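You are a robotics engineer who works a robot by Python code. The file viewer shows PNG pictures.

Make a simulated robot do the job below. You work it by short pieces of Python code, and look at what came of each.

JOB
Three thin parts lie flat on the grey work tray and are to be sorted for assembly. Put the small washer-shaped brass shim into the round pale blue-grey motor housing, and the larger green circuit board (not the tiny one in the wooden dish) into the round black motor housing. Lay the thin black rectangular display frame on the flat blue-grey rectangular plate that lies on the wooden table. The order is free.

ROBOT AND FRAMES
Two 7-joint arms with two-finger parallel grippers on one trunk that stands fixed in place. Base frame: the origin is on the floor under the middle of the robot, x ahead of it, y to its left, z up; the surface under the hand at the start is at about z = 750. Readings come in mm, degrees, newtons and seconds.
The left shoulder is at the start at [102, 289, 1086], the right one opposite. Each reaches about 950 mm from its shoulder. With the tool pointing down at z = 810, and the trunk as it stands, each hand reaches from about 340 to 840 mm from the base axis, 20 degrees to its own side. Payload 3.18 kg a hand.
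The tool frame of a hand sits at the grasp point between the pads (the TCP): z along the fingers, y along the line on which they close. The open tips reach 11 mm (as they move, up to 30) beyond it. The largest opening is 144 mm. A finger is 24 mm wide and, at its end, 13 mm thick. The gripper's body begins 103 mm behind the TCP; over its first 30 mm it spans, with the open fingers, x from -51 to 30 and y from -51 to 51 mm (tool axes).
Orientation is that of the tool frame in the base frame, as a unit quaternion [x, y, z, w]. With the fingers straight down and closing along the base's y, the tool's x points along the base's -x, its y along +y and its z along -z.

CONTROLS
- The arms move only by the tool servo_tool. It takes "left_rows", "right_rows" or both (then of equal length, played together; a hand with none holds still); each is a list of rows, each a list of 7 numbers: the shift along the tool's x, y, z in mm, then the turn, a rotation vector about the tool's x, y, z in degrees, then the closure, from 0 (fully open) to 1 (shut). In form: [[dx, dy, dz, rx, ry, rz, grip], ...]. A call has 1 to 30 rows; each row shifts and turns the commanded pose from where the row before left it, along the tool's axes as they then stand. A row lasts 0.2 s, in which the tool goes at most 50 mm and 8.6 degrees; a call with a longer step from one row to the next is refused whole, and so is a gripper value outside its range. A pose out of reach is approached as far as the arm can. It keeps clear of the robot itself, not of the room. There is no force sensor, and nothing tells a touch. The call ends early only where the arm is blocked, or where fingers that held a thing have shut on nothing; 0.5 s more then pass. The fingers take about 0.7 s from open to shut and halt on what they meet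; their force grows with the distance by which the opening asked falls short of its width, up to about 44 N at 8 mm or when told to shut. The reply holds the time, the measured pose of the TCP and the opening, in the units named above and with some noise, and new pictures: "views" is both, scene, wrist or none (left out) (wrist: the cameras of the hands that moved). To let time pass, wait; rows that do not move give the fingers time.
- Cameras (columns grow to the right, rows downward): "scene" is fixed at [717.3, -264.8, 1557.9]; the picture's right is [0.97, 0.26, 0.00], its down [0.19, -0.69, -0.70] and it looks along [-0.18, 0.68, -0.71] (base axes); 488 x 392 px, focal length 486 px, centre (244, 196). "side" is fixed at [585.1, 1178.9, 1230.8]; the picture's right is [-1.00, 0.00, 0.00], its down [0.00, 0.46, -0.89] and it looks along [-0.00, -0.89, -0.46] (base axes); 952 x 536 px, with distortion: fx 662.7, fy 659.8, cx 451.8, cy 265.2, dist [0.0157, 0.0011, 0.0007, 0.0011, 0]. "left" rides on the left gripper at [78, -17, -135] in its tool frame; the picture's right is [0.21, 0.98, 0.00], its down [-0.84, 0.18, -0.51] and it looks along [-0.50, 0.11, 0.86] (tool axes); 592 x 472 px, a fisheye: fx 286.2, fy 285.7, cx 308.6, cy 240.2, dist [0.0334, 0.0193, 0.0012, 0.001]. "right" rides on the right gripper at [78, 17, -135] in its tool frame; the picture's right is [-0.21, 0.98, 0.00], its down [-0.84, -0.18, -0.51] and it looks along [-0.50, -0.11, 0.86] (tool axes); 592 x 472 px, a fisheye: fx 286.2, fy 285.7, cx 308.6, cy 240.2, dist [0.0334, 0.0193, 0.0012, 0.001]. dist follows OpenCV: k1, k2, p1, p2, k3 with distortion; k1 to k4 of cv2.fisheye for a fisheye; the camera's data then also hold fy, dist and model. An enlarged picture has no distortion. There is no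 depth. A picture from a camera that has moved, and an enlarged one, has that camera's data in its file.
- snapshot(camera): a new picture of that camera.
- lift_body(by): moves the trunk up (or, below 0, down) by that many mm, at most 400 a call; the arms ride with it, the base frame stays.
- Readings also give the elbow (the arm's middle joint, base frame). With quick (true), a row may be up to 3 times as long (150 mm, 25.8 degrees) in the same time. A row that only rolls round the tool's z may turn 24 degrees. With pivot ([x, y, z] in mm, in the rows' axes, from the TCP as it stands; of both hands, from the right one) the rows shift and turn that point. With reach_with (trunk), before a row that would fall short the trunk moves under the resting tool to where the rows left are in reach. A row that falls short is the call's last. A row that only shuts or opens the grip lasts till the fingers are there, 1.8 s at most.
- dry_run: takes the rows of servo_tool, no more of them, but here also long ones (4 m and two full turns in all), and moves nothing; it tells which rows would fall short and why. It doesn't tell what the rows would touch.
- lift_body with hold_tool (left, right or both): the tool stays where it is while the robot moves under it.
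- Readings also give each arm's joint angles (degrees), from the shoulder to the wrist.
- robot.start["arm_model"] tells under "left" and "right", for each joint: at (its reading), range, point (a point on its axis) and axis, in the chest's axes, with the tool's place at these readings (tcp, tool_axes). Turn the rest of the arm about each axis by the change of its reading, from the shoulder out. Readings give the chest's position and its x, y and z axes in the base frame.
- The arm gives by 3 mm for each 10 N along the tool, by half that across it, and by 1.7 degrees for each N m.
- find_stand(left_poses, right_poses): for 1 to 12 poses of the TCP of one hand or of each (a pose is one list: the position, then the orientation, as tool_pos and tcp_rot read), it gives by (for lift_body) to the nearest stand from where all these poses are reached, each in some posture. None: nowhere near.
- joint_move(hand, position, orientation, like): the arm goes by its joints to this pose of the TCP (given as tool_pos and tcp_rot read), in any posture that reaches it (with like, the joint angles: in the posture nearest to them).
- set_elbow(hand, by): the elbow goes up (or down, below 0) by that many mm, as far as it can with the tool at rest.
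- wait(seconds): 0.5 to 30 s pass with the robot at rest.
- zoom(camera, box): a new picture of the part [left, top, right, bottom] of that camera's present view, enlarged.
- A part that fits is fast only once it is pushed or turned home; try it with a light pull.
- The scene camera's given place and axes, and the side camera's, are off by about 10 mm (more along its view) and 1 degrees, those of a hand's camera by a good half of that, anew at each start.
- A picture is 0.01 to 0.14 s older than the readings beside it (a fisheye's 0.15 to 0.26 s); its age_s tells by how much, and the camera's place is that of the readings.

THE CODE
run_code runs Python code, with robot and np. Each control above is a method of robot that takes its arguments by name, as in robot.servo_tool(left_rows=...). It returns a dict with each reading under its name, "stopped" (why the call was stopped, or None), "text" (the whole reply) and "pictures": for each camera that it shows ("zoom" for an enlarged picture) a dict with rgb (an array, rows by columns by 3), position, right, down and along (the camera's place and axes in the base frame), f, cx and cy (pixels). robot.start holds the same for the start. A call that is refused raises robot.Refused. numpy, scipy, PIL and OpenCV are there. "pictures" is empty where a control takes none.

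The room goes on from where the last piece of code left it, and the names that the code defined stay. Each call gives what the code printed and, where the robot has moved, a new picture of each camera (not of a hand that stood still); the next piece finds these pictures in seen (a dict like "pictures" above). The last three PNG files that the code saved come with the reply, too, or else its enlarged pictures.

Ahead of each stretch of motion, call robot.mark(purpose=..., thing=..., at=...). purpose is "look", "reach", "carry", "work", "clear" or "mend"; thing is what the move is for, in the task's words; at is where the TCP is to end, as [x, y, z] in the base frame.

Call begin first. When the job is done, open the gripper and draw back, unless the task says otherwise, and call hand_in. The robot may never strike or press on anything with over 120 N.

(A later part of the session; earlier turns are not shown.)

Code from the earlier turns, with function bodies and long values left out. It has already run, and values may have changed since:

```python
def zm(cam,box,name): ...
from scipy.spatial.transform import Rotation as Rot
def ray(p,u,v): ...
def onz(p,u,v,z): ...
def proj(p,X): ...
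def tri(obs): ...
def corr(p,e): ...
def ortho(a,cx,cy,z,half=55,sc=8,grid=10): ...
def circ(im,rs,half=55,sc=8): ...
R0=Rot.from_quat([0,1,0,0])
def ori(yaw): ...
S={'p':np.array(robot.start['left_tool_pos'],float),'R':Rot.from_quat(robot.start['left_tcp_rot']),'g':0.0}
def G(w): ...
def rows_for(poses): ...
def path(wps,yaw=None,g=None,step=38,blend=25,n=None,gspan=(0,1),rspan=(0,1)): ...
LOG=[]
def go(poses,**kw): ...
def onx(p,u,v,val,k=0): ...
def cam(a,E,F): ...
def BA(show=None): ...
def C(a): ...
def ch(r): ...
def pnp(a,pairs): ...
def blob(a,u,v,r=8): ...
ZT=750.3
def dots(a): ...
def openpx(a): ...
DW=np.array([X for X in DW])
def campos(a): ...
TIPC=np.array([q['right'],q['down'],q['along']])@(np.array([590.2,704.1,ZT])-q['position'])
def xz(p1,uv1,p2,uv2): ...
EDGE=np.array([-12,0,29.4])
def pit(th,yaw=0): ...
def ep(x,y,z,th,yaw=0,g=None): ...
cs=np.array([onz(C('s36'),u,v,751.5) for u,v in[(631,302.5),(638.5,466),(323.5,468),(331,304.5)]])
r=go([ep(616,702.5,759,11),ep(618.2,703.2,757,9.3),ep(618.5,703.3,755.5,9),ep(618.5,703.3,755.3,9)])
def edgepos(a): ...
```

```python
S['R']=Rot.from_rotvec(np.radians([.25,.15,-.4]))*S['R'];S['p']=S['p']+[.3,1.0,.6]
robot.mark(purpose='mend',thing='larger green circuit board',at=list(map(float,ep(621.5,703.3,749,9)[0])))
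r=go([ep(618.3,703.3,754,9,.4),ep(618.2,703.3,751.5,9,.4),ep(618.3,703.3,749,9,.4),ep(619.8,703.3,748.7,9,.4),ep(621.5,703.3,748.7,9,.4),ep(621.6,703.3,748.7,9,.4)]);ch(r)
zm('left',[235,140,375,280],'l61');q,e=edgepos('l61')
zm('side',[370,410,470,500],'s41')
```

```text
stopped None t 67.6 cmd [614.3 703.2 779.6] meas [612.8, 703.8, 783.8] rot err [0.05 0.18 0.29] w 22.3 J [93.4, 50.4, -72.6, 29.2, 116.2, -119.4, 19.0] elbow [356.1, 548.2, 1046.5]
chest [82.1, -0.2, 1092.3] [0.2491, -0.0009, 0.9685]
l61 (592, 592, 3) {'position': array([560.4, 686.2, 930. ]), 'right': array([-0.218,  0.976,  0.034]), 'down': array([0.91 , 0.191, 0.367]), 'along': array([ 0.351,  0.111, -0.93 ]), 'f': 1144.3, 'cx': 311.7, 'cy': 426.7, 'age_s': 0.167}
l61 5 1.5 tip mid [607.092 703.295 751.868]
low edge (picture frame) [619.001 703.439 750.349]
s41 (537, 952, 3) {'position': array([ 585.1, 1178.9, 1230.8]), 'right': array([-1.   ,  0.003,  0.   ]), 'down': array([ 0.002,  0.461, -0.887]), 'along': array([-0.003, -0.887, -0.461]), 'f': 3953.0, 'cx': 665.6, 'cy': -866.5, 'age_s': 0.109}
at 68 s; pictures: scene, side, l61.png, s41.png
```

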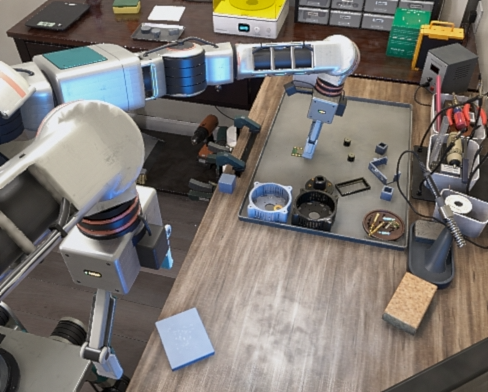

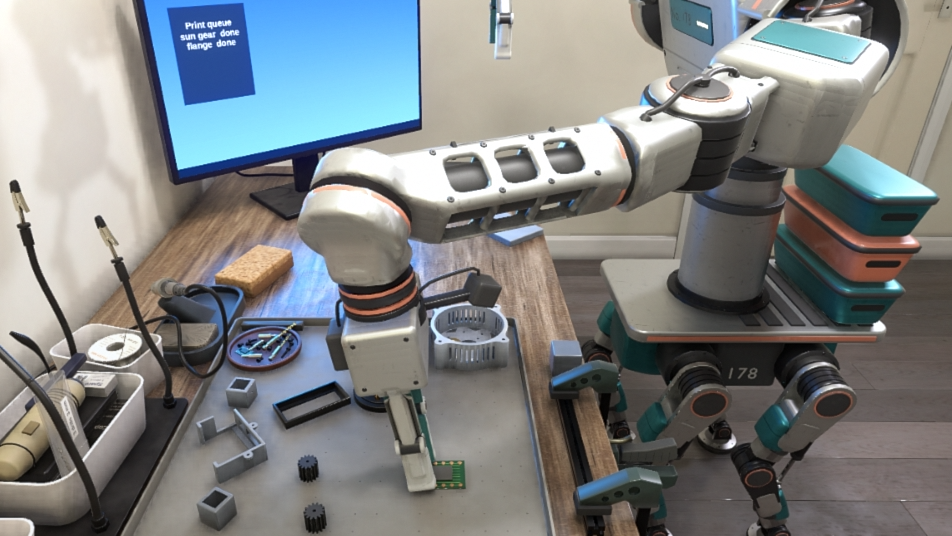

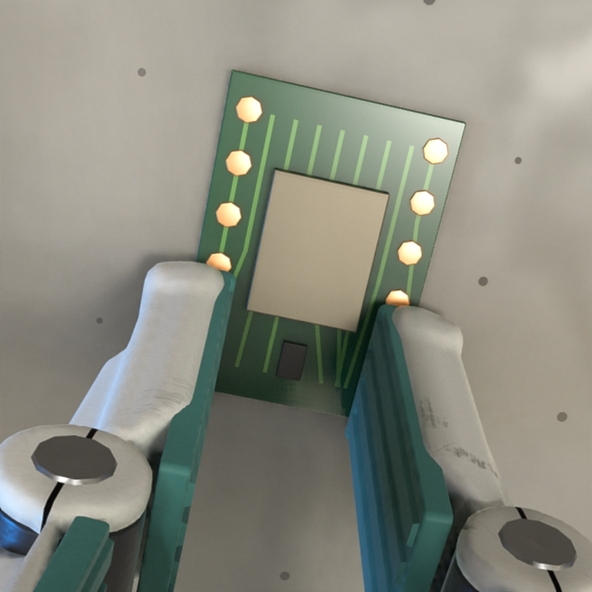

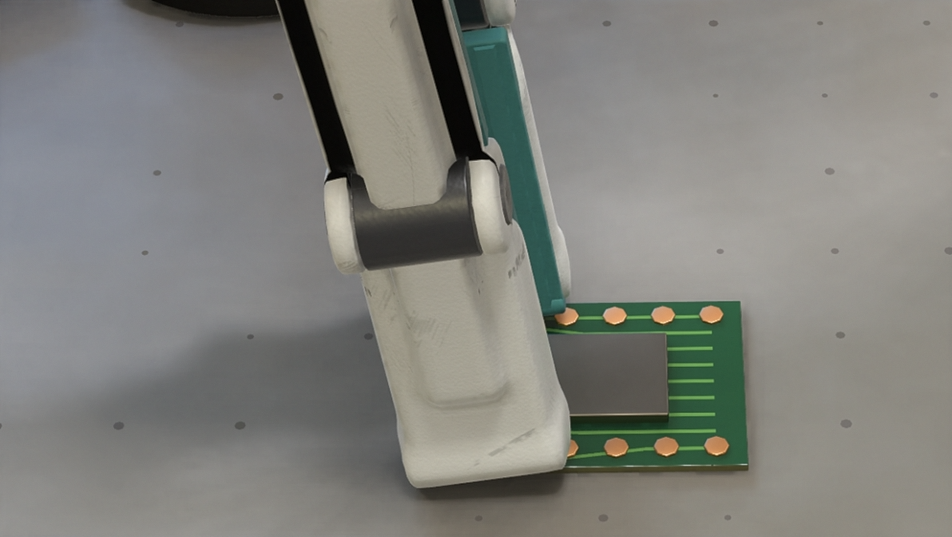

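```python
robot.mark(purpose='mend',thing='larger green circuit board',at=list(map(float,ep(627,703.3,749.5,7.5)[0])))
r=go([ep(620,703.3,753,9,.2),ep(620.5,703.3,756,8.3,.2),ep(622.6,703.3,756,7.5,.2),ep(622.8,703.3,754,7.5,.2),ep(623.2,703.3,751,7.5,.2),ep(625,703.3,749.8,7.5,.2),ep(627,703.3,749.8,7.5,.2),ep(627.5,703.3,749.8,7.5,.2)]);ch(r)
print([l for l in r['text'].split('\n') if 'reach' in l])
zm('left',[235,140,375,280],'l62');q,e=edgepos('l62')
zm('side',[370,410,470,500],'s42')
```

```text
stopped None t 69.4 cmd [619.4 703.3 780.5] meas [618.5, 703.2, 783.5] rot err [-0.09  0.18  0.15] w 22.3 J [93.0, 51.2, -71.9, 30.9, 115.5, -117.8, 18.6] elbow [349.6, 553.3, 1047.6]
chest [82.3, -0.0, 1092.3] [0.2493, -0.0007, 0.9684]
[]
l62 (592, 592, 3) {'position': array([560.4, 687. , 927.6]), 'right': array([-0.214,  0.977,  0.025]), 'down': array([0.901, 0.187, 0.392]), 'along': array([ 0.378,  0.107, -0.92 ]), 'f': 1144.3, 'cx': 311.7, 'cy': 426.7, 'age_s': 0.166}
l62 4 2.0 tip mid [613.12  703.244 751.691]
low edge (picture frame) [625.065 703.315 750.483]
s42 (537, 952, 3) {'position': array([ 585.1, 1178.9, 1230.8]), 'right': array([-1.   ,  0.003,  0.   ]), 'down': array([ 0.002,  0.461, -0.887]), 'along': array([-0.003, -0.887, -0.461]), 'f': 3953.0, 'cx': 665.6, 'cy': -866.5, 'age_s': 0.108}
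at 69 s; pictures: scene, left, side, l62.png, s42.png
```

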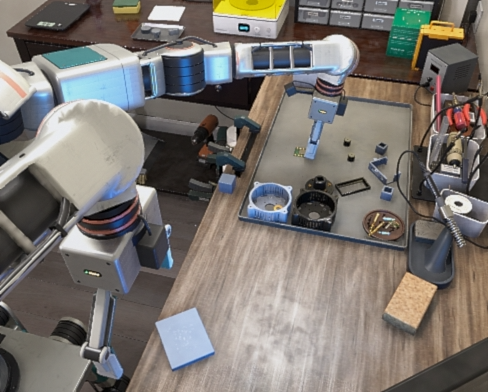

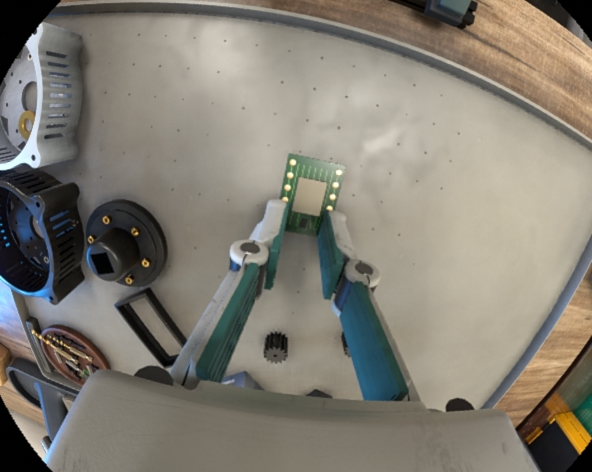

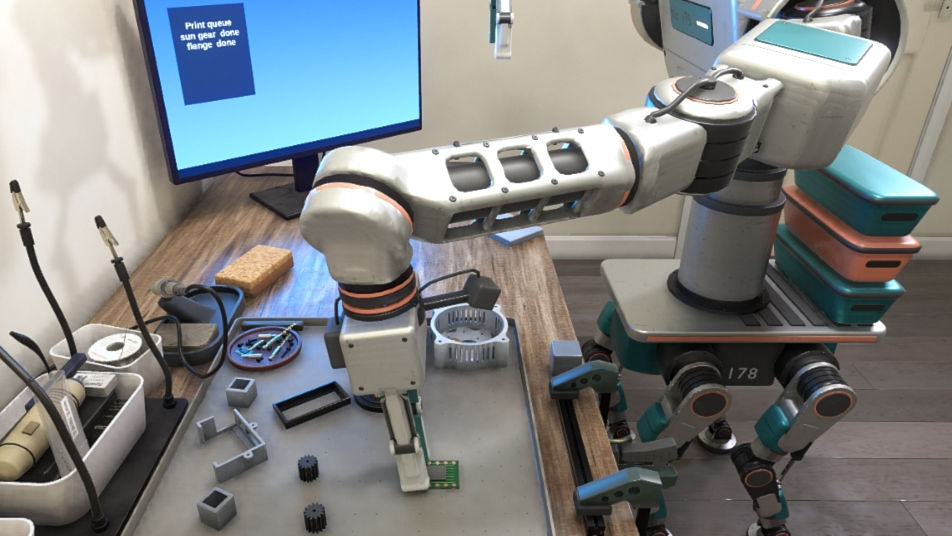

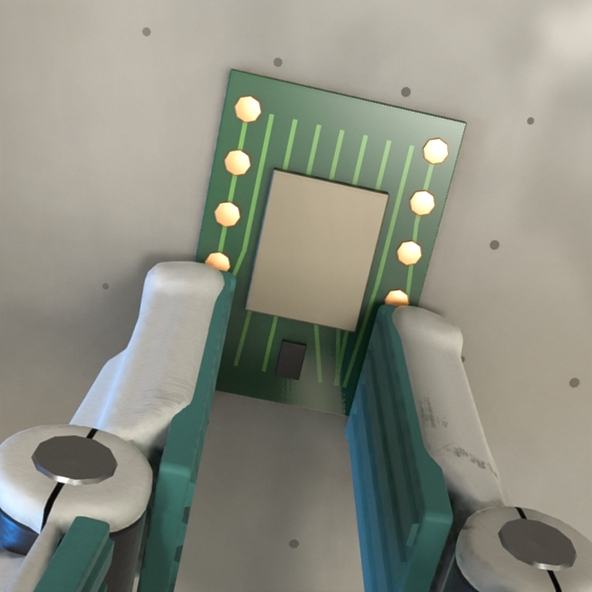

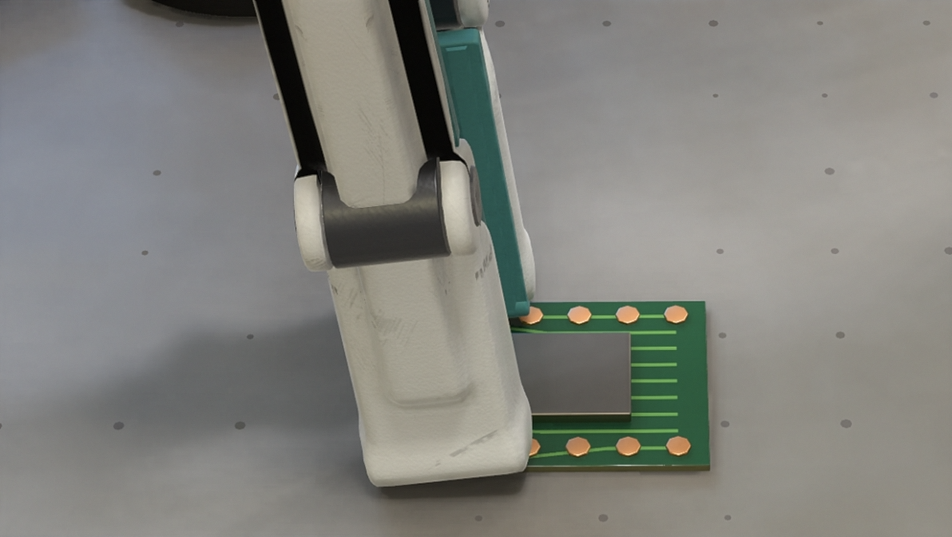

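```python
cs=np.array([onz(C('s42'),u,v,751.5) for u,v in[(705,301.5),(710.5,464.5)]]);print(cs)
bx=cs[:,0].mean()+50.15;print('board far edge',bx)
r=go([ep(625.3,703.3,753,7.5,.2),ep(625,703.3,757,7.5,.2),ep(625.5,703.3,759,7.5,.2),ep(bx+5,703.3,759,7.5,.2),ep(bx+5,703.3,757,7.5,.2),ep(bx+5,703.3,755.5,7.5,.2)]);ch(r)
print([l for l in r['text'].split('\n') if 'reach' in l])
zm('left',[235,140,375,280],'l63');q,e=edgepos('l63')
zm('side',[370,410,470,500],'s43')
```

```text
[[572.843 684.838 751.5  ]
 [572.537 720.711 751.5  ]]
board far edge 622.840275159505
stopped None t 70.9 cmd [619.8 703.3 786.2] meas [619.4, 702.4, 786.4] rot err [-0.21  0.18  0.16] w 22.3 J [93.3, 51.1, -71.6, 30.7, 115.5, -118.2, 18.8] elbow [349.7, 551.7, 1049.3]
chest [82.1, -0.2, 1091.5] [0.2504, 0.0, 0.9681]
[]
l63 (592, 592, 3) {'position': array([560.7, 685.4, 930.4]), 'right': array([-0.213,  0.977,  0.025]), 'down': array([0.901, 0.187, 0.391]), 'along': array([ 0.377,  0.106, -0.92 ]), 'f': 1144.3, 'cx': 311.7, 'cy': 426.7, 'age_s': 0.165}
l63 4 1.5 tip mid [615.393 703.335 754.948]
low edge (picture frame) [627.339 703.406 753.741]
s43 (537, 952, 3) {'position': array([ 585.1, 1178.9, 1230.8]), 'right': array([-1.   ,  0.003,  0.   ]), 'down': array([ 0.002,  0.461, -0.887]), 'along': array([-0.003, -0.887, -0.461]), 'f': 3953.0, 'cx': 665.6, 'cy': -866.5, 'age_s': 0.107}
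at 71 s; pictures: scene, side, l63.png, s43.png
```

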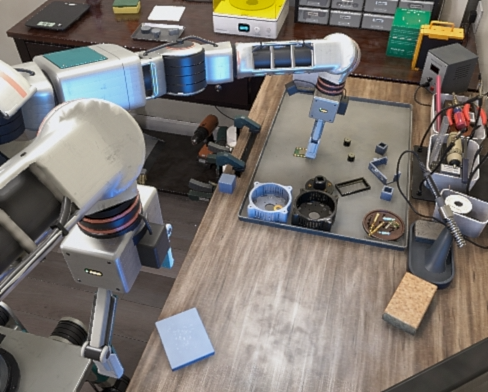

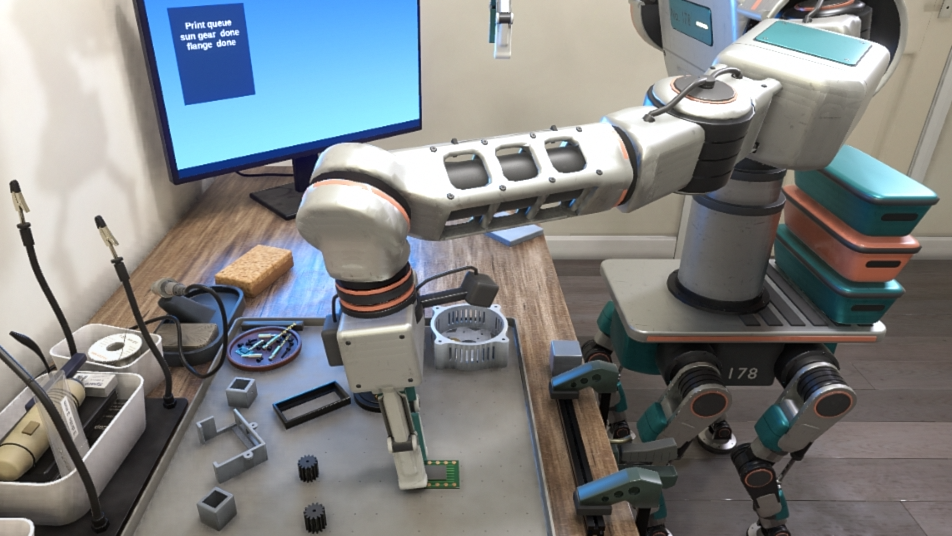

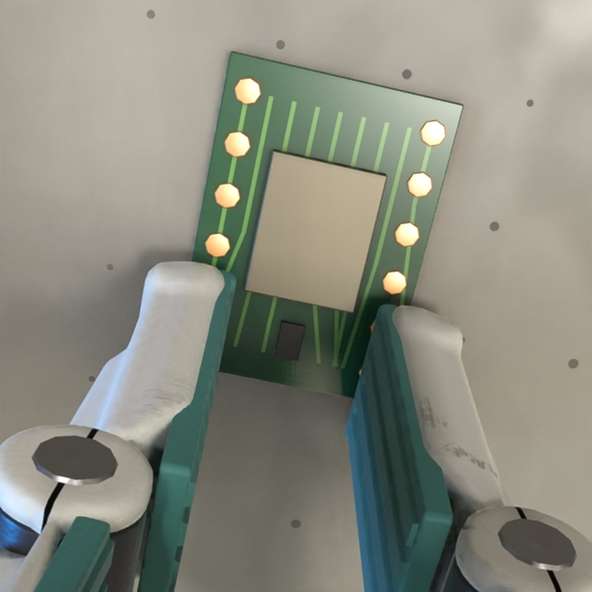

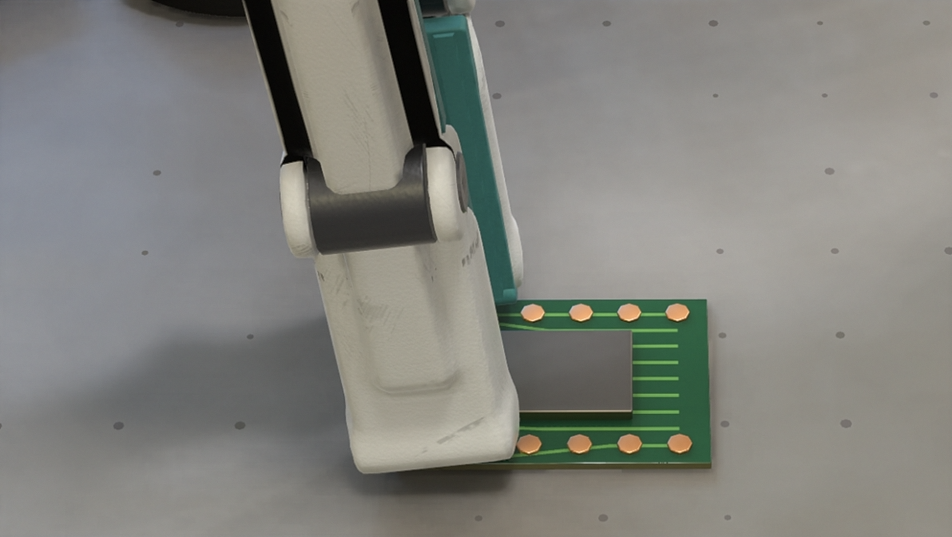

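```python
x0=bx+5
r=go([ep(x0,703.1,753,7.5,.2),ep(x0,703.1,750.3,7.5,.2),ep(x0+1.5,703.1,750,7.5,.2),ep(x0+3.5,703.1,750,7.5,.2),ep(x0+4,703.1,750,7.5,.2)]);ch(r)
print([l for l in r['text'].split('\n') if 'reach' in l])
zm('left',[235,140,375,280],'l64');q,e=edgepos('l64')
zm('side',[370,410,470,500],'s44')
```

```text
stopped None t 72.4 cmd [623.8 703.1 780.7] meas [623.3, 703.3, 783.0] rot err [-0.09  0.18  0.15] w 22.3 J [93.8, 49.0, -71.5, 26.9, 114.3, -117.4, 16.5] elbow [360.8, 543.1, 1048.4]
chest [81.6, -0.7, 1091.5] [0.2499, -0.0005, 0.9683]
[]
l64 (592, 592, 3) {'position': array([565.2, 686.6, 927.7]), 'right': array([-0.212,  0.977,  0.025]), 'down': array([0.901, 0.186, 0.392]), 'along': array([ 0.378,  0.105, -0.92 ]), 'f': 1144.3, 'cx': 311.7, 'cy': 426.7, 'age_s': 0.181}
l64 4 1.9 tip mid [619.081 702.716 751.674]
low edge (picture frame) [631.026 702.788 750.466]
s44 (537, 952, 3) {'position': array([ 585.1, 1178.9, 1230.8]), 'right': array([-1.   ,  0.003,  0.   ]), 'down': array([ 0.002,  0.461, -0.887]), 'along': array([-0.003, -0.887, -0.461]), 'f': 3953.0, 'cx': 665.6, 'cy': -866.5, 'age_s': 0.123}
at 72 s; pictures: scene, left, side, l64.png, s44.png
```

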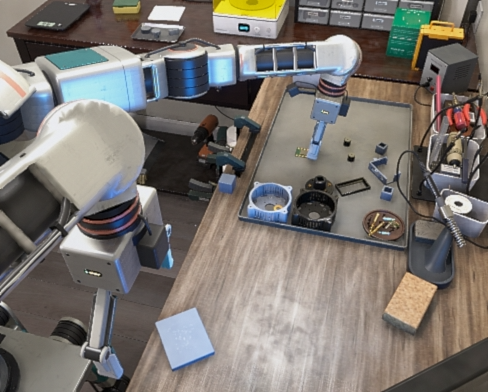

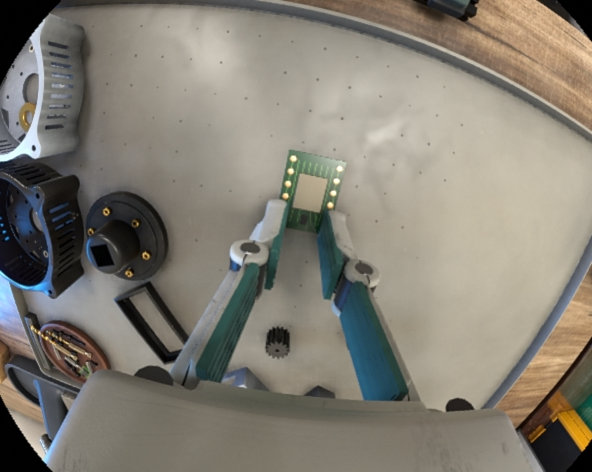

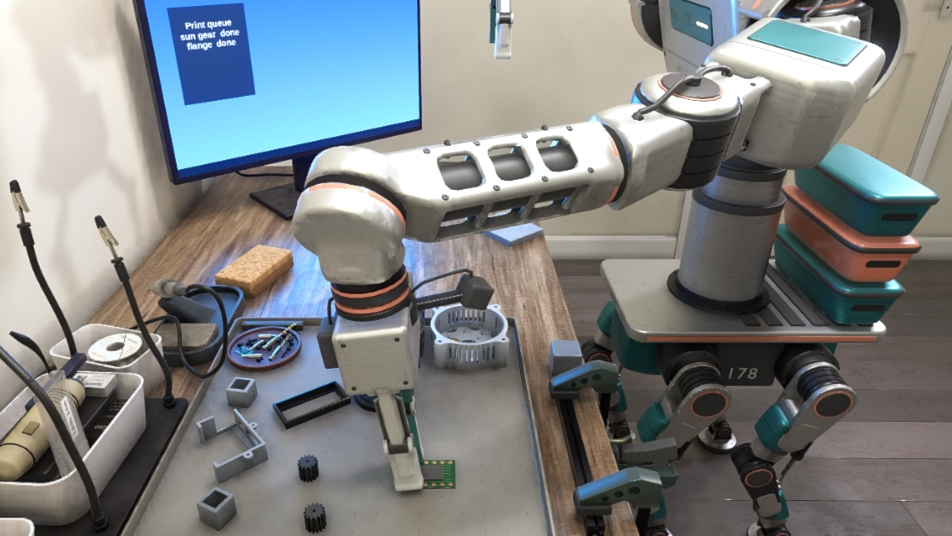

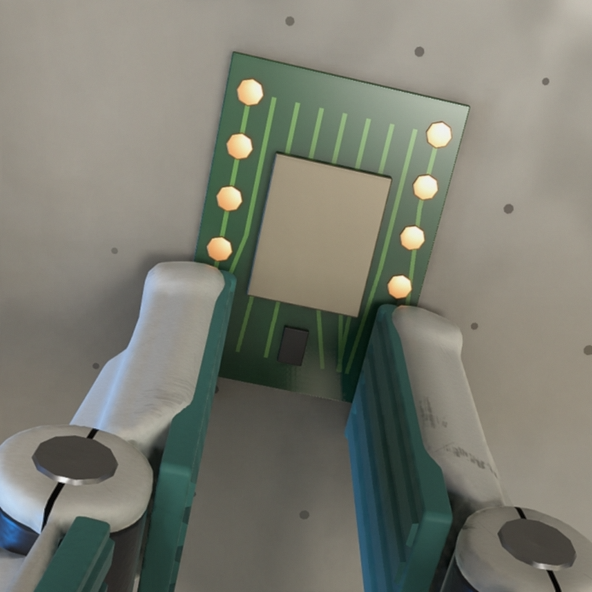

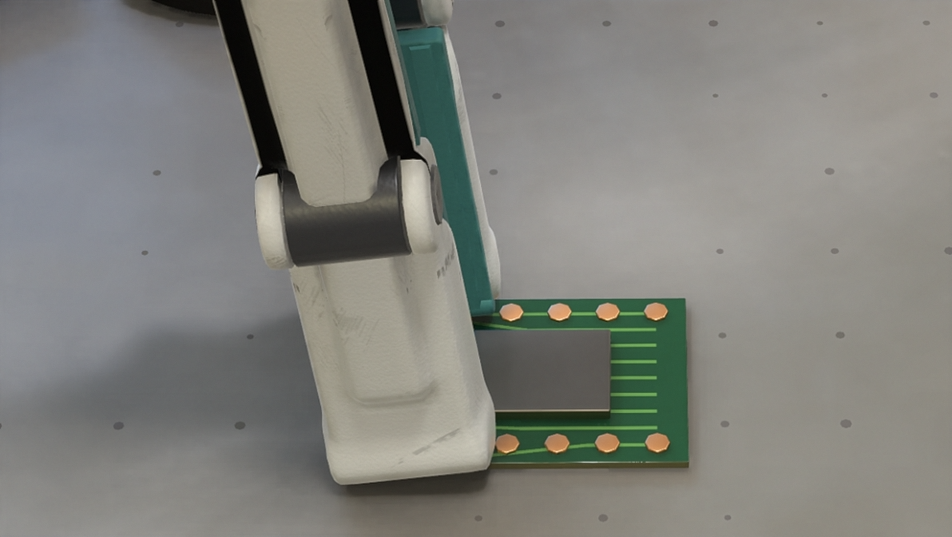

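```python
cs=np.array([onz(C('s44'),u,v,751.5) for u,v in[(685,298),(689,461.5)]]);print(cs)
bx=cs[:,0].mean()+50.15;print('board far edge',bx)
x0=bx+8.3;y0=702.9
T=[ep(631.2,y0,753,7.5,.2),ep(631,y0,757,7.3,.2),ep(631.5,y0,759,6.5,.2),ep(x0,y0,759,6,.2),ep(x0,y0,757,6,.2),ep(x0,y0,755,6,.2),ep(x0,y0,752.5,6,.2),ep(x0,y0,750.3,6,.2),ep(x0+1.5,y0,750,6,.2),ep(x0+3,y0,750,6,.2),ep(x0+3.2,y0,750,6,.2)]
d=robot.dry_run(left_rows=rows_for(T))['text'];print(d)
assert d.startswith('every')
robot.mark(purpose='mend',thing='larger green circuit board',at=list(map(float,T[-1][0])))
r=go(T);ch(r)
zm('left',[235,140,375,280],'l65');q,e=edgepos('l65')
zm('side',[370,410,470,500],'s45')
```

```text
[[576.183 684.019 751.5  ]
 [575.957 720.073 751.5  ]]
board far edge 626.2200539572651
every row is in reach
stopped None t 75.0 cmd [628.9 702.9 780.5] meas [627.5, 703.5, 783.3] rot err [-0.33  0.19  0.16] w 22.3 J [93.3, 49.5, -70.7, 27.9, 113.5, -115.9, 16.1] elbow [357.2, 548.9, 1045.9]
chest [82.2, -0.8, 1092.1] [0.2496, -0.0005, 0.9683]
l65 (592, 592, 3) {'position': array([567.2, 687.9, 925.4]), 'right': array([-0.213,  0.977,  0.02 ]), 'down': array([0.891, 0.186, 0.414]), 'along': array([ 0.4  ,  0.106, -0.91 ]), 'f': 1144.3, 'cx': 311.7, 'cy': 426.7, 'age_s': 0.18}
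l65 6 4.3 tip mid [624.439 702.6   750.896]
low edge (picture frame) [636.412 702.67  750.   ]
s45 (537, 952, 3) {'position': array([ 585.1, 1178.9, 1230.8]), 'right': array([-1.   ,  0.003,  0.   ]), 'down': array([ 0.002,  0.461, -0.887]), 'along': array([-0.003, -0.887, -0.461]), 'f': 3953.0, 'cx': 665.6, 'cy': -866.5, 'age_s': 0.121}
at 75 s; pictures: scene, left, side, l65.png, s45.png
```

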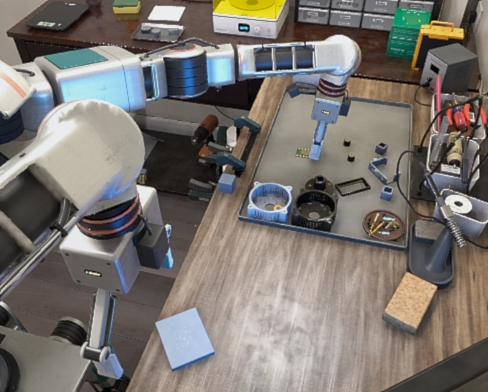

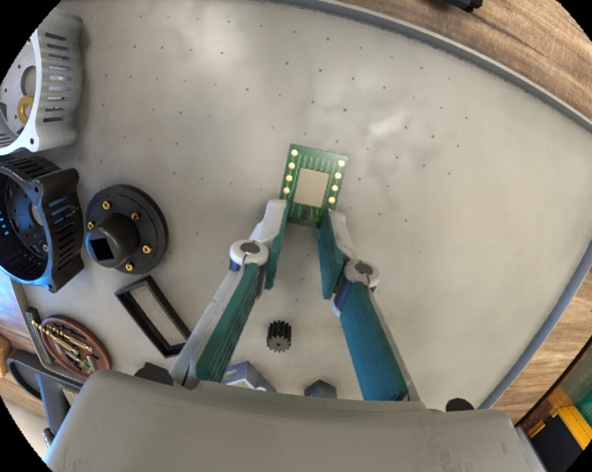

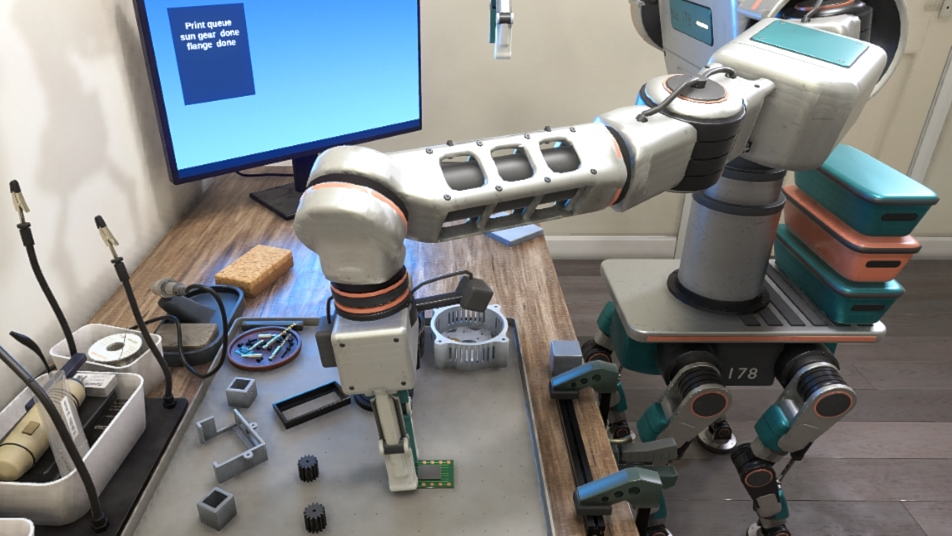

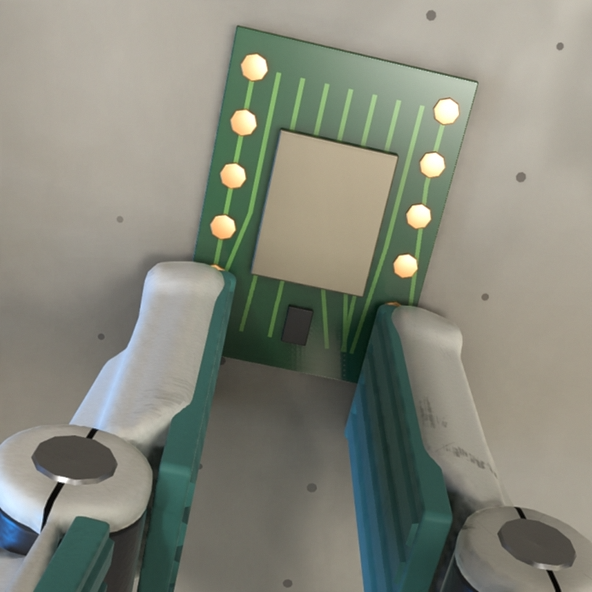

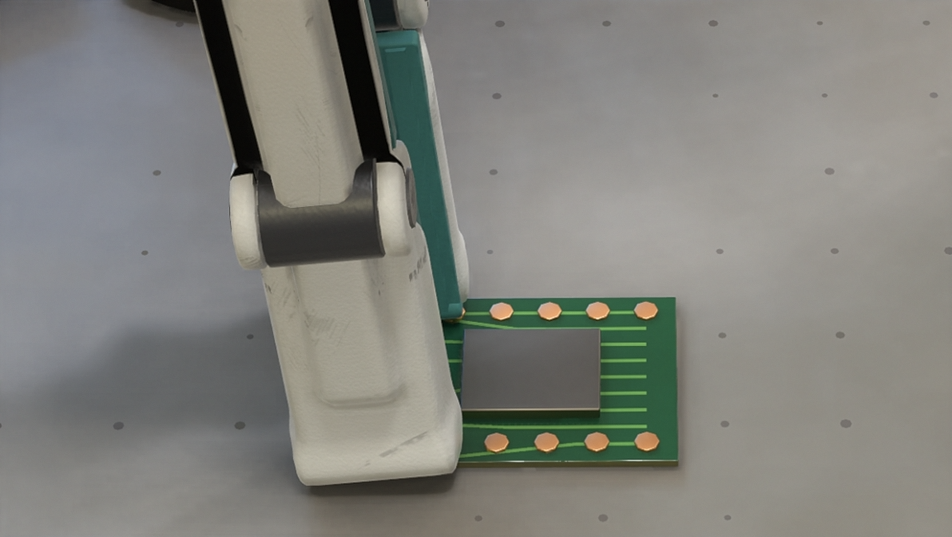

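```python
def ease(a,b,n):
    a,b=np.array(a,float),np.array(b,float);return [a+(b-a)*(t*t*(3-2*t)) for t in np.arange(1,n+1)/n]
cur=[x0+3.2,y0,750,6,.2];tgt=[559,625,750.3,5,0]
T=[ep(*v) for v in ease(cur,tgt,10)]
d=robot.dry_run(left_rows=rows_for(T))['text'];print(d);assert d.startswith('every')
robot.mark(purpose='work',thing='larger green circuit board',at=list(map(float,T[-1][0])))
r=go(T);ch(r);cur=tgt
zm('left',[235,120,375,260],'l66')
zm('side',[450,370,550,460],'s46')
```

```text
every row is in reach
stopped None t 77.3 cmd [549.6 625.  780.6] meas [550.8, 624.8, 783.1] rot err [ 0.36 -0.19  0.44] w 22.3 J [84.2, 72.3, -71.5, 79.0, 121.7, -113.5, 43.5] elbow [236.3, 626.4, 1048.1]
chest [82.3, -0.8, 1092.1] [0.2497, -0.0005, 0.9683]
l66 (592, 592, 3) {'position': array([486.7, 607.1, 924.6]), 'right': array([-0.215,  0.976,  0.025]), 'down': array([0.88 , 0.183, 0.438]), 'along': array([ 0.423,  0.116, -0.899]), 'f': 1123.9, 'cx': 311.6, 'cy': 511.0, 'age_s': 0.195}
s46 (537, 952, 3) {'position': array([ 585.1, 1178.9, 1230.8]), 'right': array([-1.   ,  0.003,  0.   ]), 'down': array([ 0.002,  0.461, -0.887]), 'along': array([-0.003, -0.887, -0.461]), 'f': 3945.8, 'cx': 189.5, 'cy': -626.0, 'age_s': 0.103}
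at 77 s; pictures: scene, left, side, l66.png, s46.png
```

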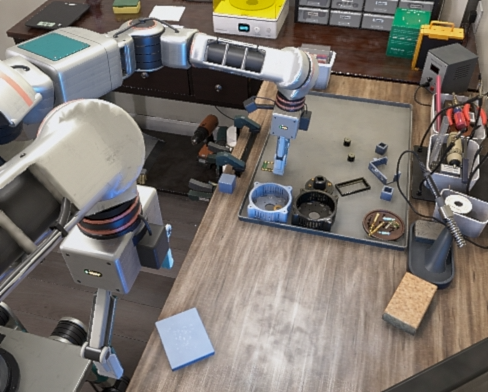

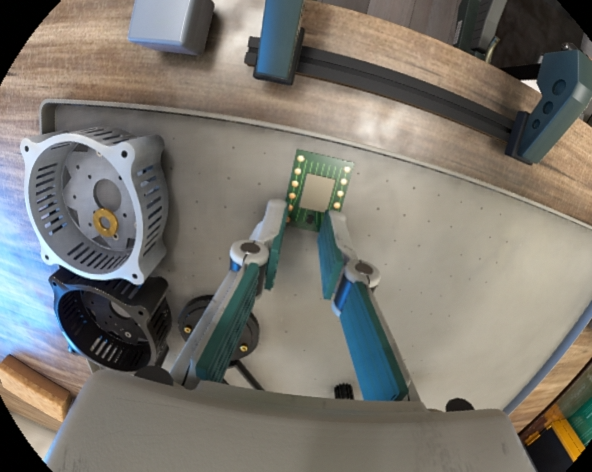

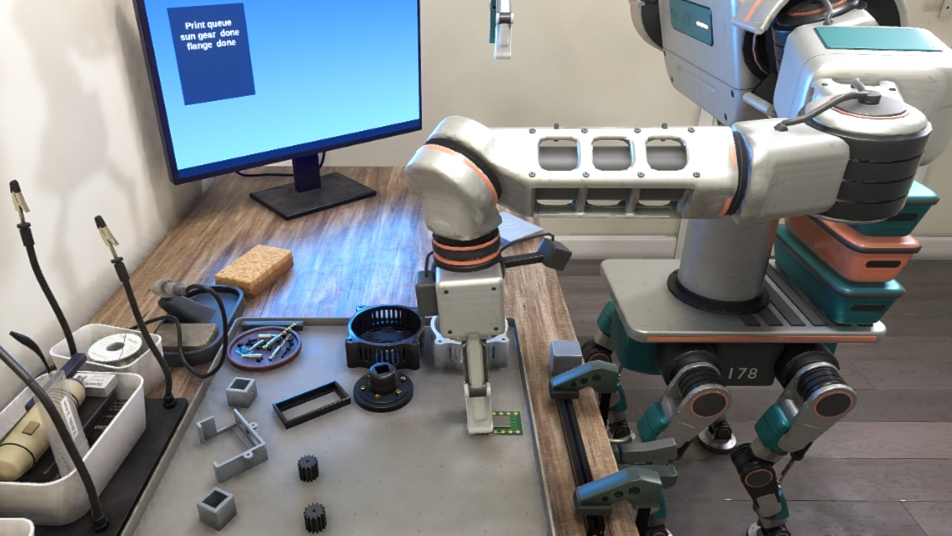

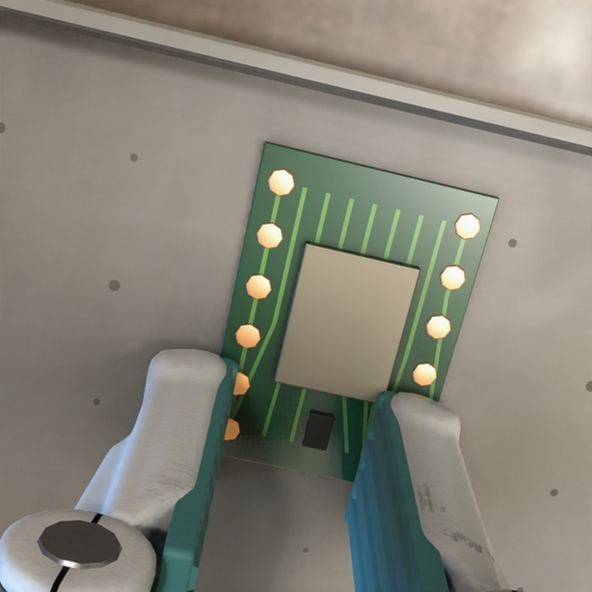

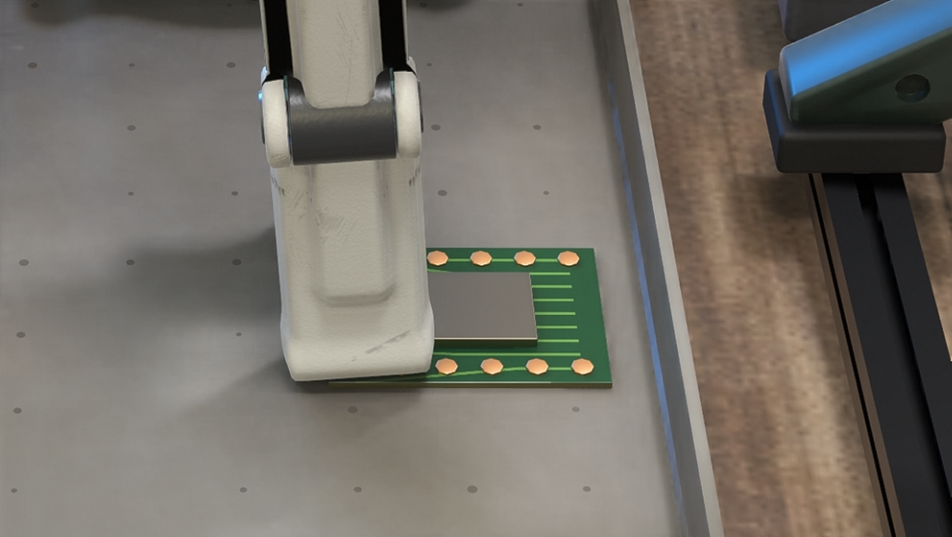

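```python
for a in['s46','s37']:
    for u,v in dots(a):
        X=onz(C(a),u,v,ZT)
        if X[0]>500 and np.linalg.norm(DW-X,axis=1).min()>3:DW=np.vstack([DW,X])
q,e=edgepos('l66')
print(tri([(q,265,143),(C('s46'),594,248.5)]),tri([(q,498,197),(C('s46'),611.5,382.5)]))
tgt=[548.5,625,750,5,-.4]
T=[ep(*v) for v in ease(cur,tgt,5)]+[ep(*tgt)]
robot.mark(purpose='work',thing='larger green circuit board',at=list(map(float,T[-1][0])))
r=go(T);ch(r);cur=tgt
zm('left',[235,120,375,260],'l67');q,e=edgepos('l67')
zm('side',[450,370,550,460],'s47')
```

```text
l66 7 8.5 tip mid [549.418 625.997 751.523]
low edge (picture frame) [561.408 626.094 750.915]
(array([504.6, 611.8, 752.5]), [0.2, 0.2]) (array([504.8, 647.5, 752.2]), [0.0, 0.0])
stopped None t 78.7 cmd [539.1 625.1 780.3] meas [541.4, 623.0, 783.8] rot err [ 0.1  -0.3   0.05] w 22.3 J [83.5, 74.1, -71.3, 81.5, 122.1, -112.8, 43.4] elbow [222.8, 632.5, 1051.0]
chest [82.5, -0.8, 1092.0] [0.25, -0.0005, 0.9682]
l67 (592, 592, 3) {'position': array([476.1, 605.8, 924.3]), 'right': array([-0.203,  0.979,  0.019]), 'down': array([0.882, 0.175, 0.438]), 'along': array([ 0.426,  0.106, -0.899]), 'f': 1123.9, 'cx': 311.6, 'cy': 511.0, 'age_s': 0.194}
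l67 6 1.1 tip mid [539.706 623.388 751.268]
low edge (picture frame) [551.698 623.316 750.683]
s47 (537, 952, 3) {'position': array([ 585.1, 1178.9, 1230.8]), 'right': array([-1.   ,  0.003,  0.   ]), 'down': array([ 0.002,  0.461, -0.887]), 'along': array([-0.003, -0.887, -0.461]), 'f': 3945.8, 'cx': 189.5, 'cy': -626.0, 'age_s': 0.103}
at 79 s; pictures: scene, left, side, l67.png, s47.png
```

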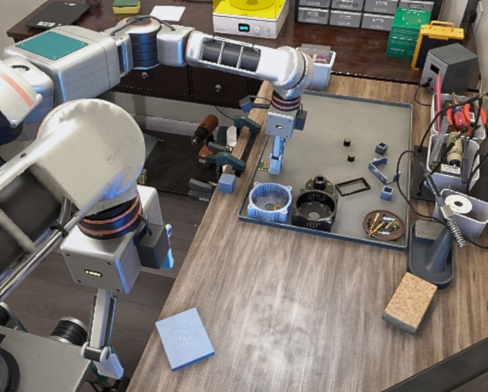

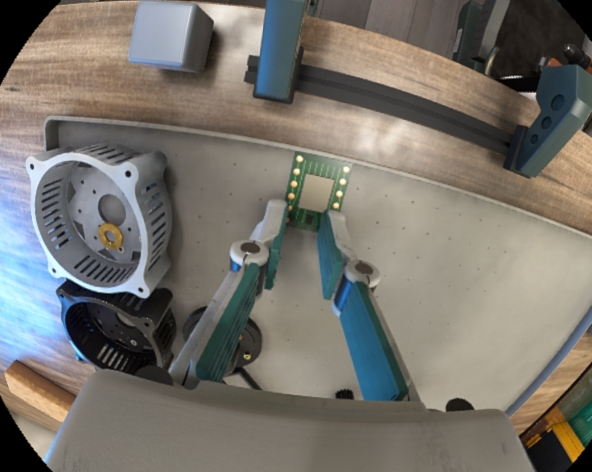

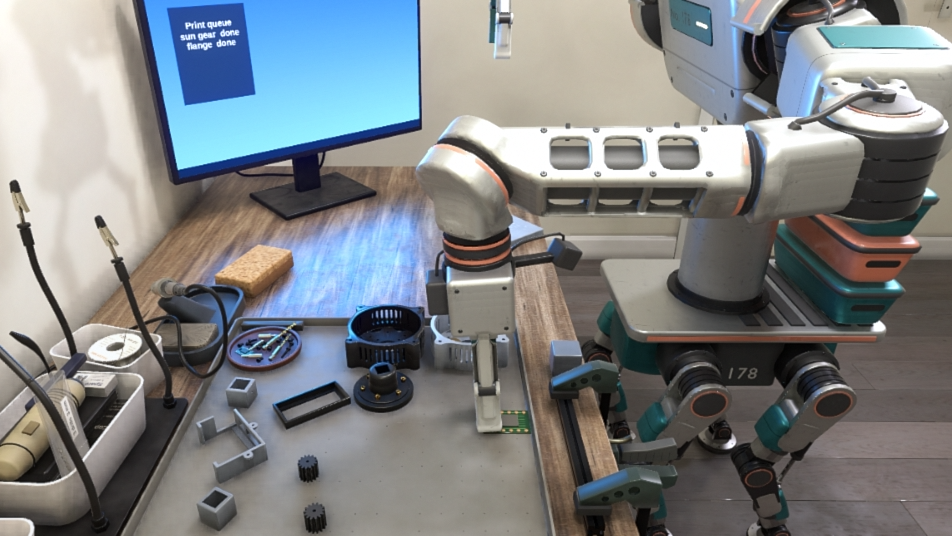

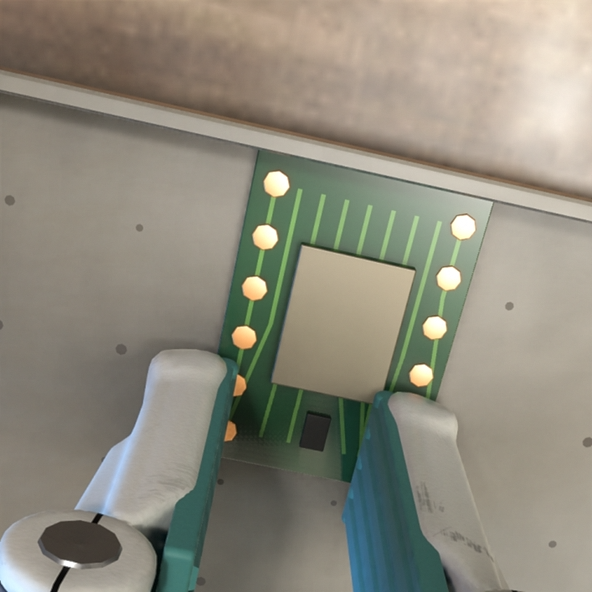

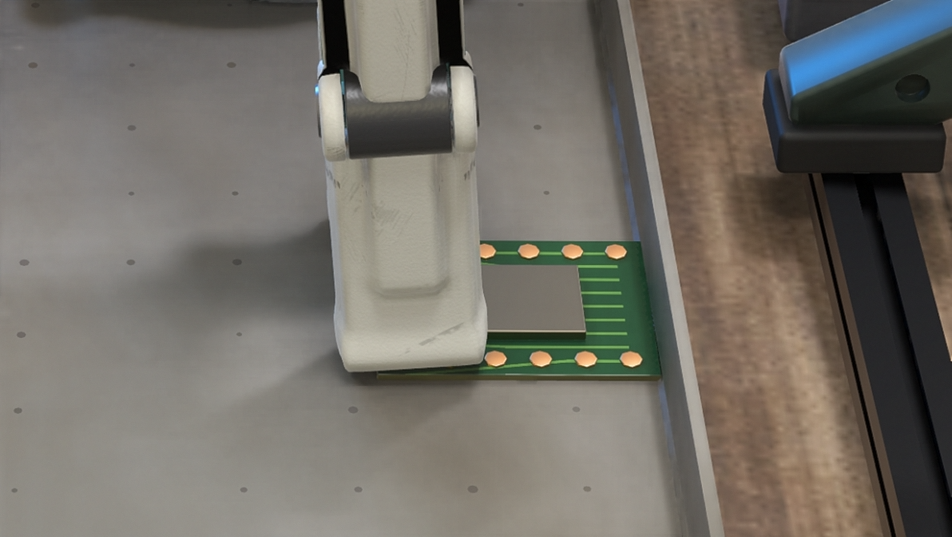

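```python
tgt=[566,625,750.5,5,-.4]
T=[ep(*v) for v in ease(cur,tgt,4)]+[ep(565.5,625,754,5,-.4),ep(565.3,625,759,5.5,-.4),ep(563,625.5,762,7,-.3),ep(553,627,762,9,-.2,G(39.5)),ep(543,628,761,10,-.2,G(39.5)),ep(538,628,758,10,-.2,G(39.5)),ep(537.5,628,757,10,-.2,G(39.5))]
d=robot.dry_run(left_rows=rows_for(T))['text'];print(d);assert d.startswith('every')
robot.mark(purpose='reach',thing='larger green circuit board',at=list(map(float,ep(537.5,628,752,10)[0])))
r=go(T);ch(r)
zm('left',[235,160,375,300],'l68');q,e=edgepos('l68')
zm('side',[440,370,540,460],'s48')
```

```text
every row is in reach
stopped None t 81.3 cmd [530.8 628.  788. ] meas [530.9, 626.9, 789.1] rot err [-0.35 -0.36  0.12] w 39.5 J [85.4, 72.3, -72.6, 77.9, 127.0, -120.7, 46.1] elbow [235.2, 625.7, 1051.0]
chest [83.1, 0.0, 1091.7] [0.2504, 0.0, 0.9681]
l68 (592, 592, 3) {'position': array([478.8, 610.4, 934.3]), 'right': array([-0.205,  0.978,  0.031]), 'down': array([0.917, 0.181, 0.356]), 'along': array([ 0.343,  0.101, -0.934]), 'f': 1159.3, 'cx': 311.6, 'cy': 340.6, 'age_s': 0.193}
l68 7 1.8 tip mid [526.488 627.54  756.815]
low edge (picture frame) [538.386 627.512 755.2  ]
s48 (537, 952, 3) {'position': array([ 585.1, 1178.9, 1230.8]), 'right': array([-1.   ,  0.003,  0.   ]), 'down': array([ 0.002,  0.461, -0.887]), 'along': array([-0.003, -0.887, -0.461]), 'f': 3945.8, 'cx': 248.9, 'cy': -626.0, 'age_s': 0.101}
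at 81 s; pictures: scene, left, side, l68.png, s48.png
```

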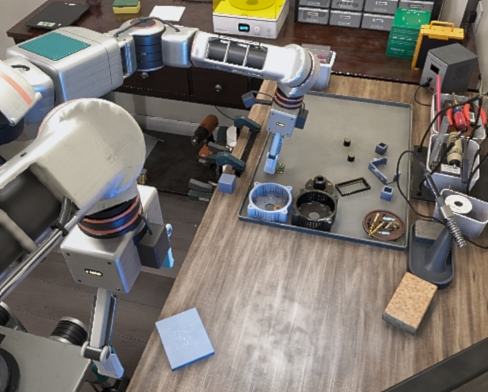

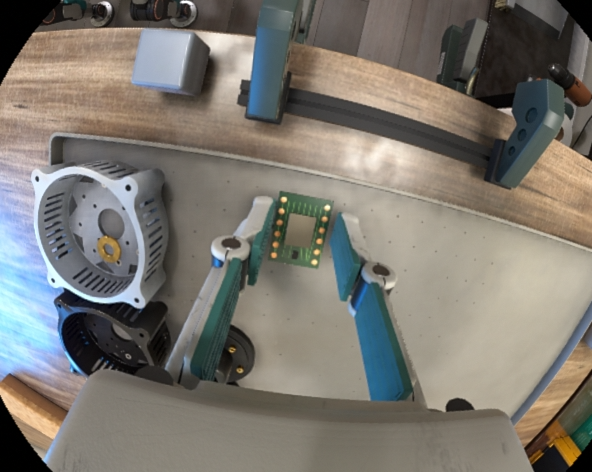

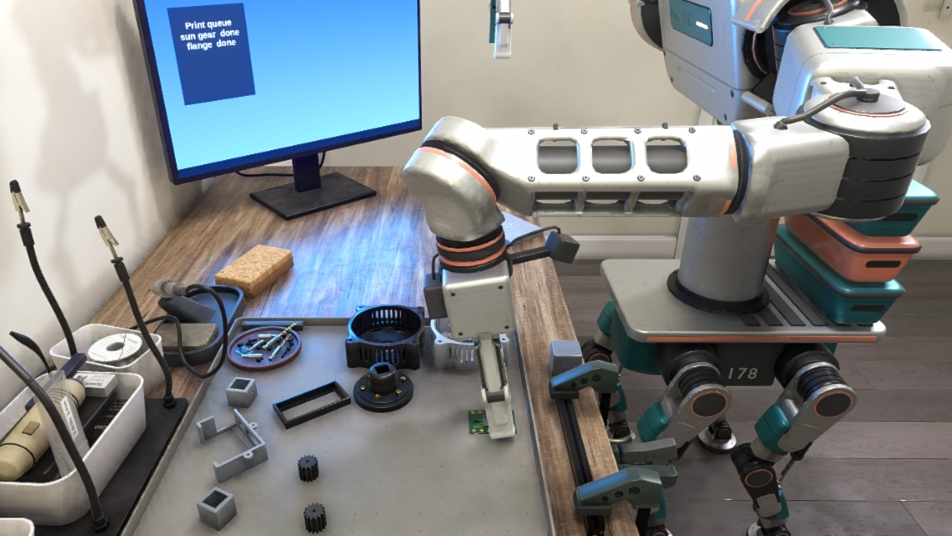

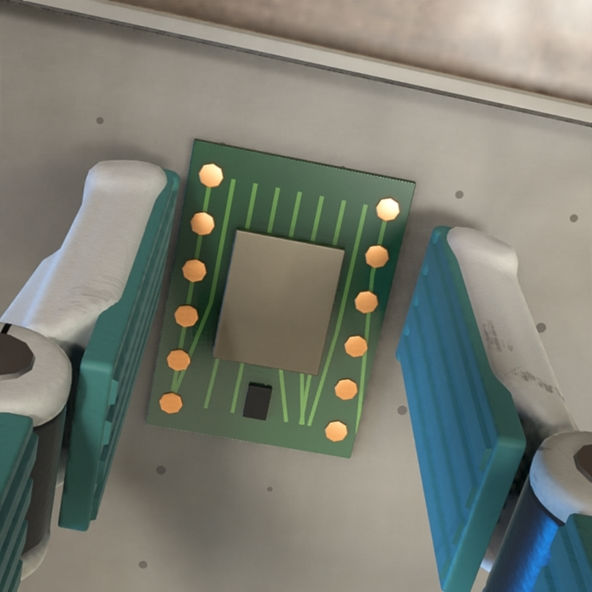

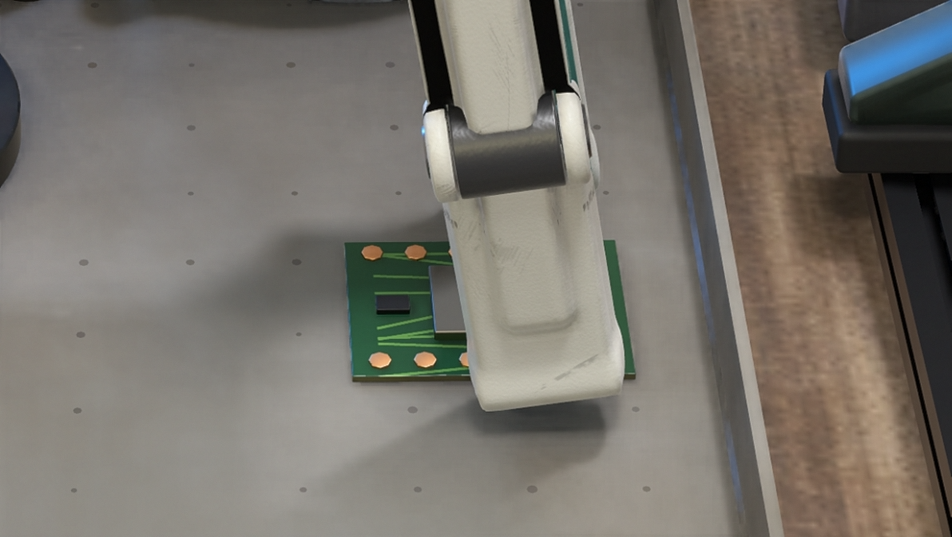

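```python
cs=np.array([onz(C('s48'),u,v,751.5) for u,v in[(615.5,240),(635,373.5),(352.5,376),(345,242.5)]]);c=cs.mean(0);byaw=np.degrees(np.arctan2(*((cs[2]+cs[3]-cs[0]-cs[1])[[1,0]])));print(cs,c,byaw)
cs2=np.array([onz(q,u,v,751.5) for u,v in[(194,140),(416,182.5),(351,458),(147,422)]]);print(cs2.mean(0))
xe=c[0]+3-0.8;ye=c[1]+.5;yw=byaw-.3
T=[ep(xe,ye,756,10.3,yw),ep(xe,ye,754,10.3,yw),ep(xe,ye,751,10.3,yw),ep(xe-.2,ye,748.3,10.3,yw),ep(xe-.2,ye,748,10.3,yw)]
r=go(T);ch(r)
zm('left',[235,160,375,300],'l69');q,e=edgepos('l69');print(openpx('l69'))
if abs(e[1]-c[1])<1.5:
    r=go([ep(xe-.2,ye,748,10.3,yw,G(35.2)),ep(xe-.2,ye,747.8,10.3,yw,G(35.2))]);ch(r)
    zm('left',[235,160,375,300],'l70');q,e=edgepos('l70');print(openpx('l70'))
    zm('side',[440,370,540,460],'s49')
```

```text
[[511.05  608.369 751.5  ]
 [510.816 644.337 751.5  ]
 [560.845 644.875 751.5  ]
 [561.141 608.984 751.5  ]] [535.963 626.641 751.5  ] 0.6603483270980768
[535.793 626.844 751.5  ]
stopped None t 82.4 cmd [531.4 627.1 779.1] meas [531.2, 626.8, 783.6] rot err [ 0.02 -0.09 -0.13] w 39.5 J [85.1, 71.6, -72.8, 77.1, 126.6, -120.7, 46.4] elbow [239.5, 626.0, 1046.9]
chest [81.1, 0.2, 1092.3] [0.2486, -0.0007, 0.9686]
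l69 (592, 592, 3) {'position': array([481.3, 610.6, 930.5]), 'right': array([-0.212,  0.977,  0.037]), 'down': array([0.919, 0.186, 0.349]), 'along': array([ 0.334,  0.108, -0.936]), 'f': 1159.3, 'cx': 311.6, 'cy': 340.6, 'age_s': 0.192}
l69 6 1.5 tip mid [526.383 627.028 752.415]
low edge (picture frame) [538.263 627.076 750.681]
40.24313725490197
stopped None t 83.2 cmd [531.4 627.1 778.9] meas [531.5, 626.4, 783.5] rot err [-0.09 -0.32 -0.12] w 35.6 J [85.0, 71.8, -72.7, 77.4, 126.5, -120.4, 46.3] elbow [239.7, 626.0, 1049.5]
chest [81.3, 0.2, 1092.0] [0.2495, -0.0007, 0.9684]
l70 (592, 592, 3) {'position': array([480.2, 609.4, 929.9]), 'right': array([-0.209,  0.977,  0.035]), 'down': array([0.917, 0.183, 0.355]), 'along': array([ 0.34 ,  0.107, -0.934]), 'f': 1159.3, 'cx': 311.6, 'cy': 340.6, 'age_s': 0.192}
l70 7 0.6 tip mid [526.801 626.556 752.211]
low edge (picture frame) [538.689 626.602 750.524]
35.955555555555556
s49 (537, 952, 3) {'position': array([ 585.1, 1178.9, 1230.8]), 'right': array([-1.   ,  0.003,  0.   ]), 'down': array([ 0.002,  0.461, -0.887]), 'along': array([-0.003, -0.887, -0.461]), 'f': 3945.8, 'cx': 248.9, 'cy': -626.0, 'age_s': 0.1}
at 83 s; pictures: scene, left, side, l69.png, l70.png, s49.png
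```

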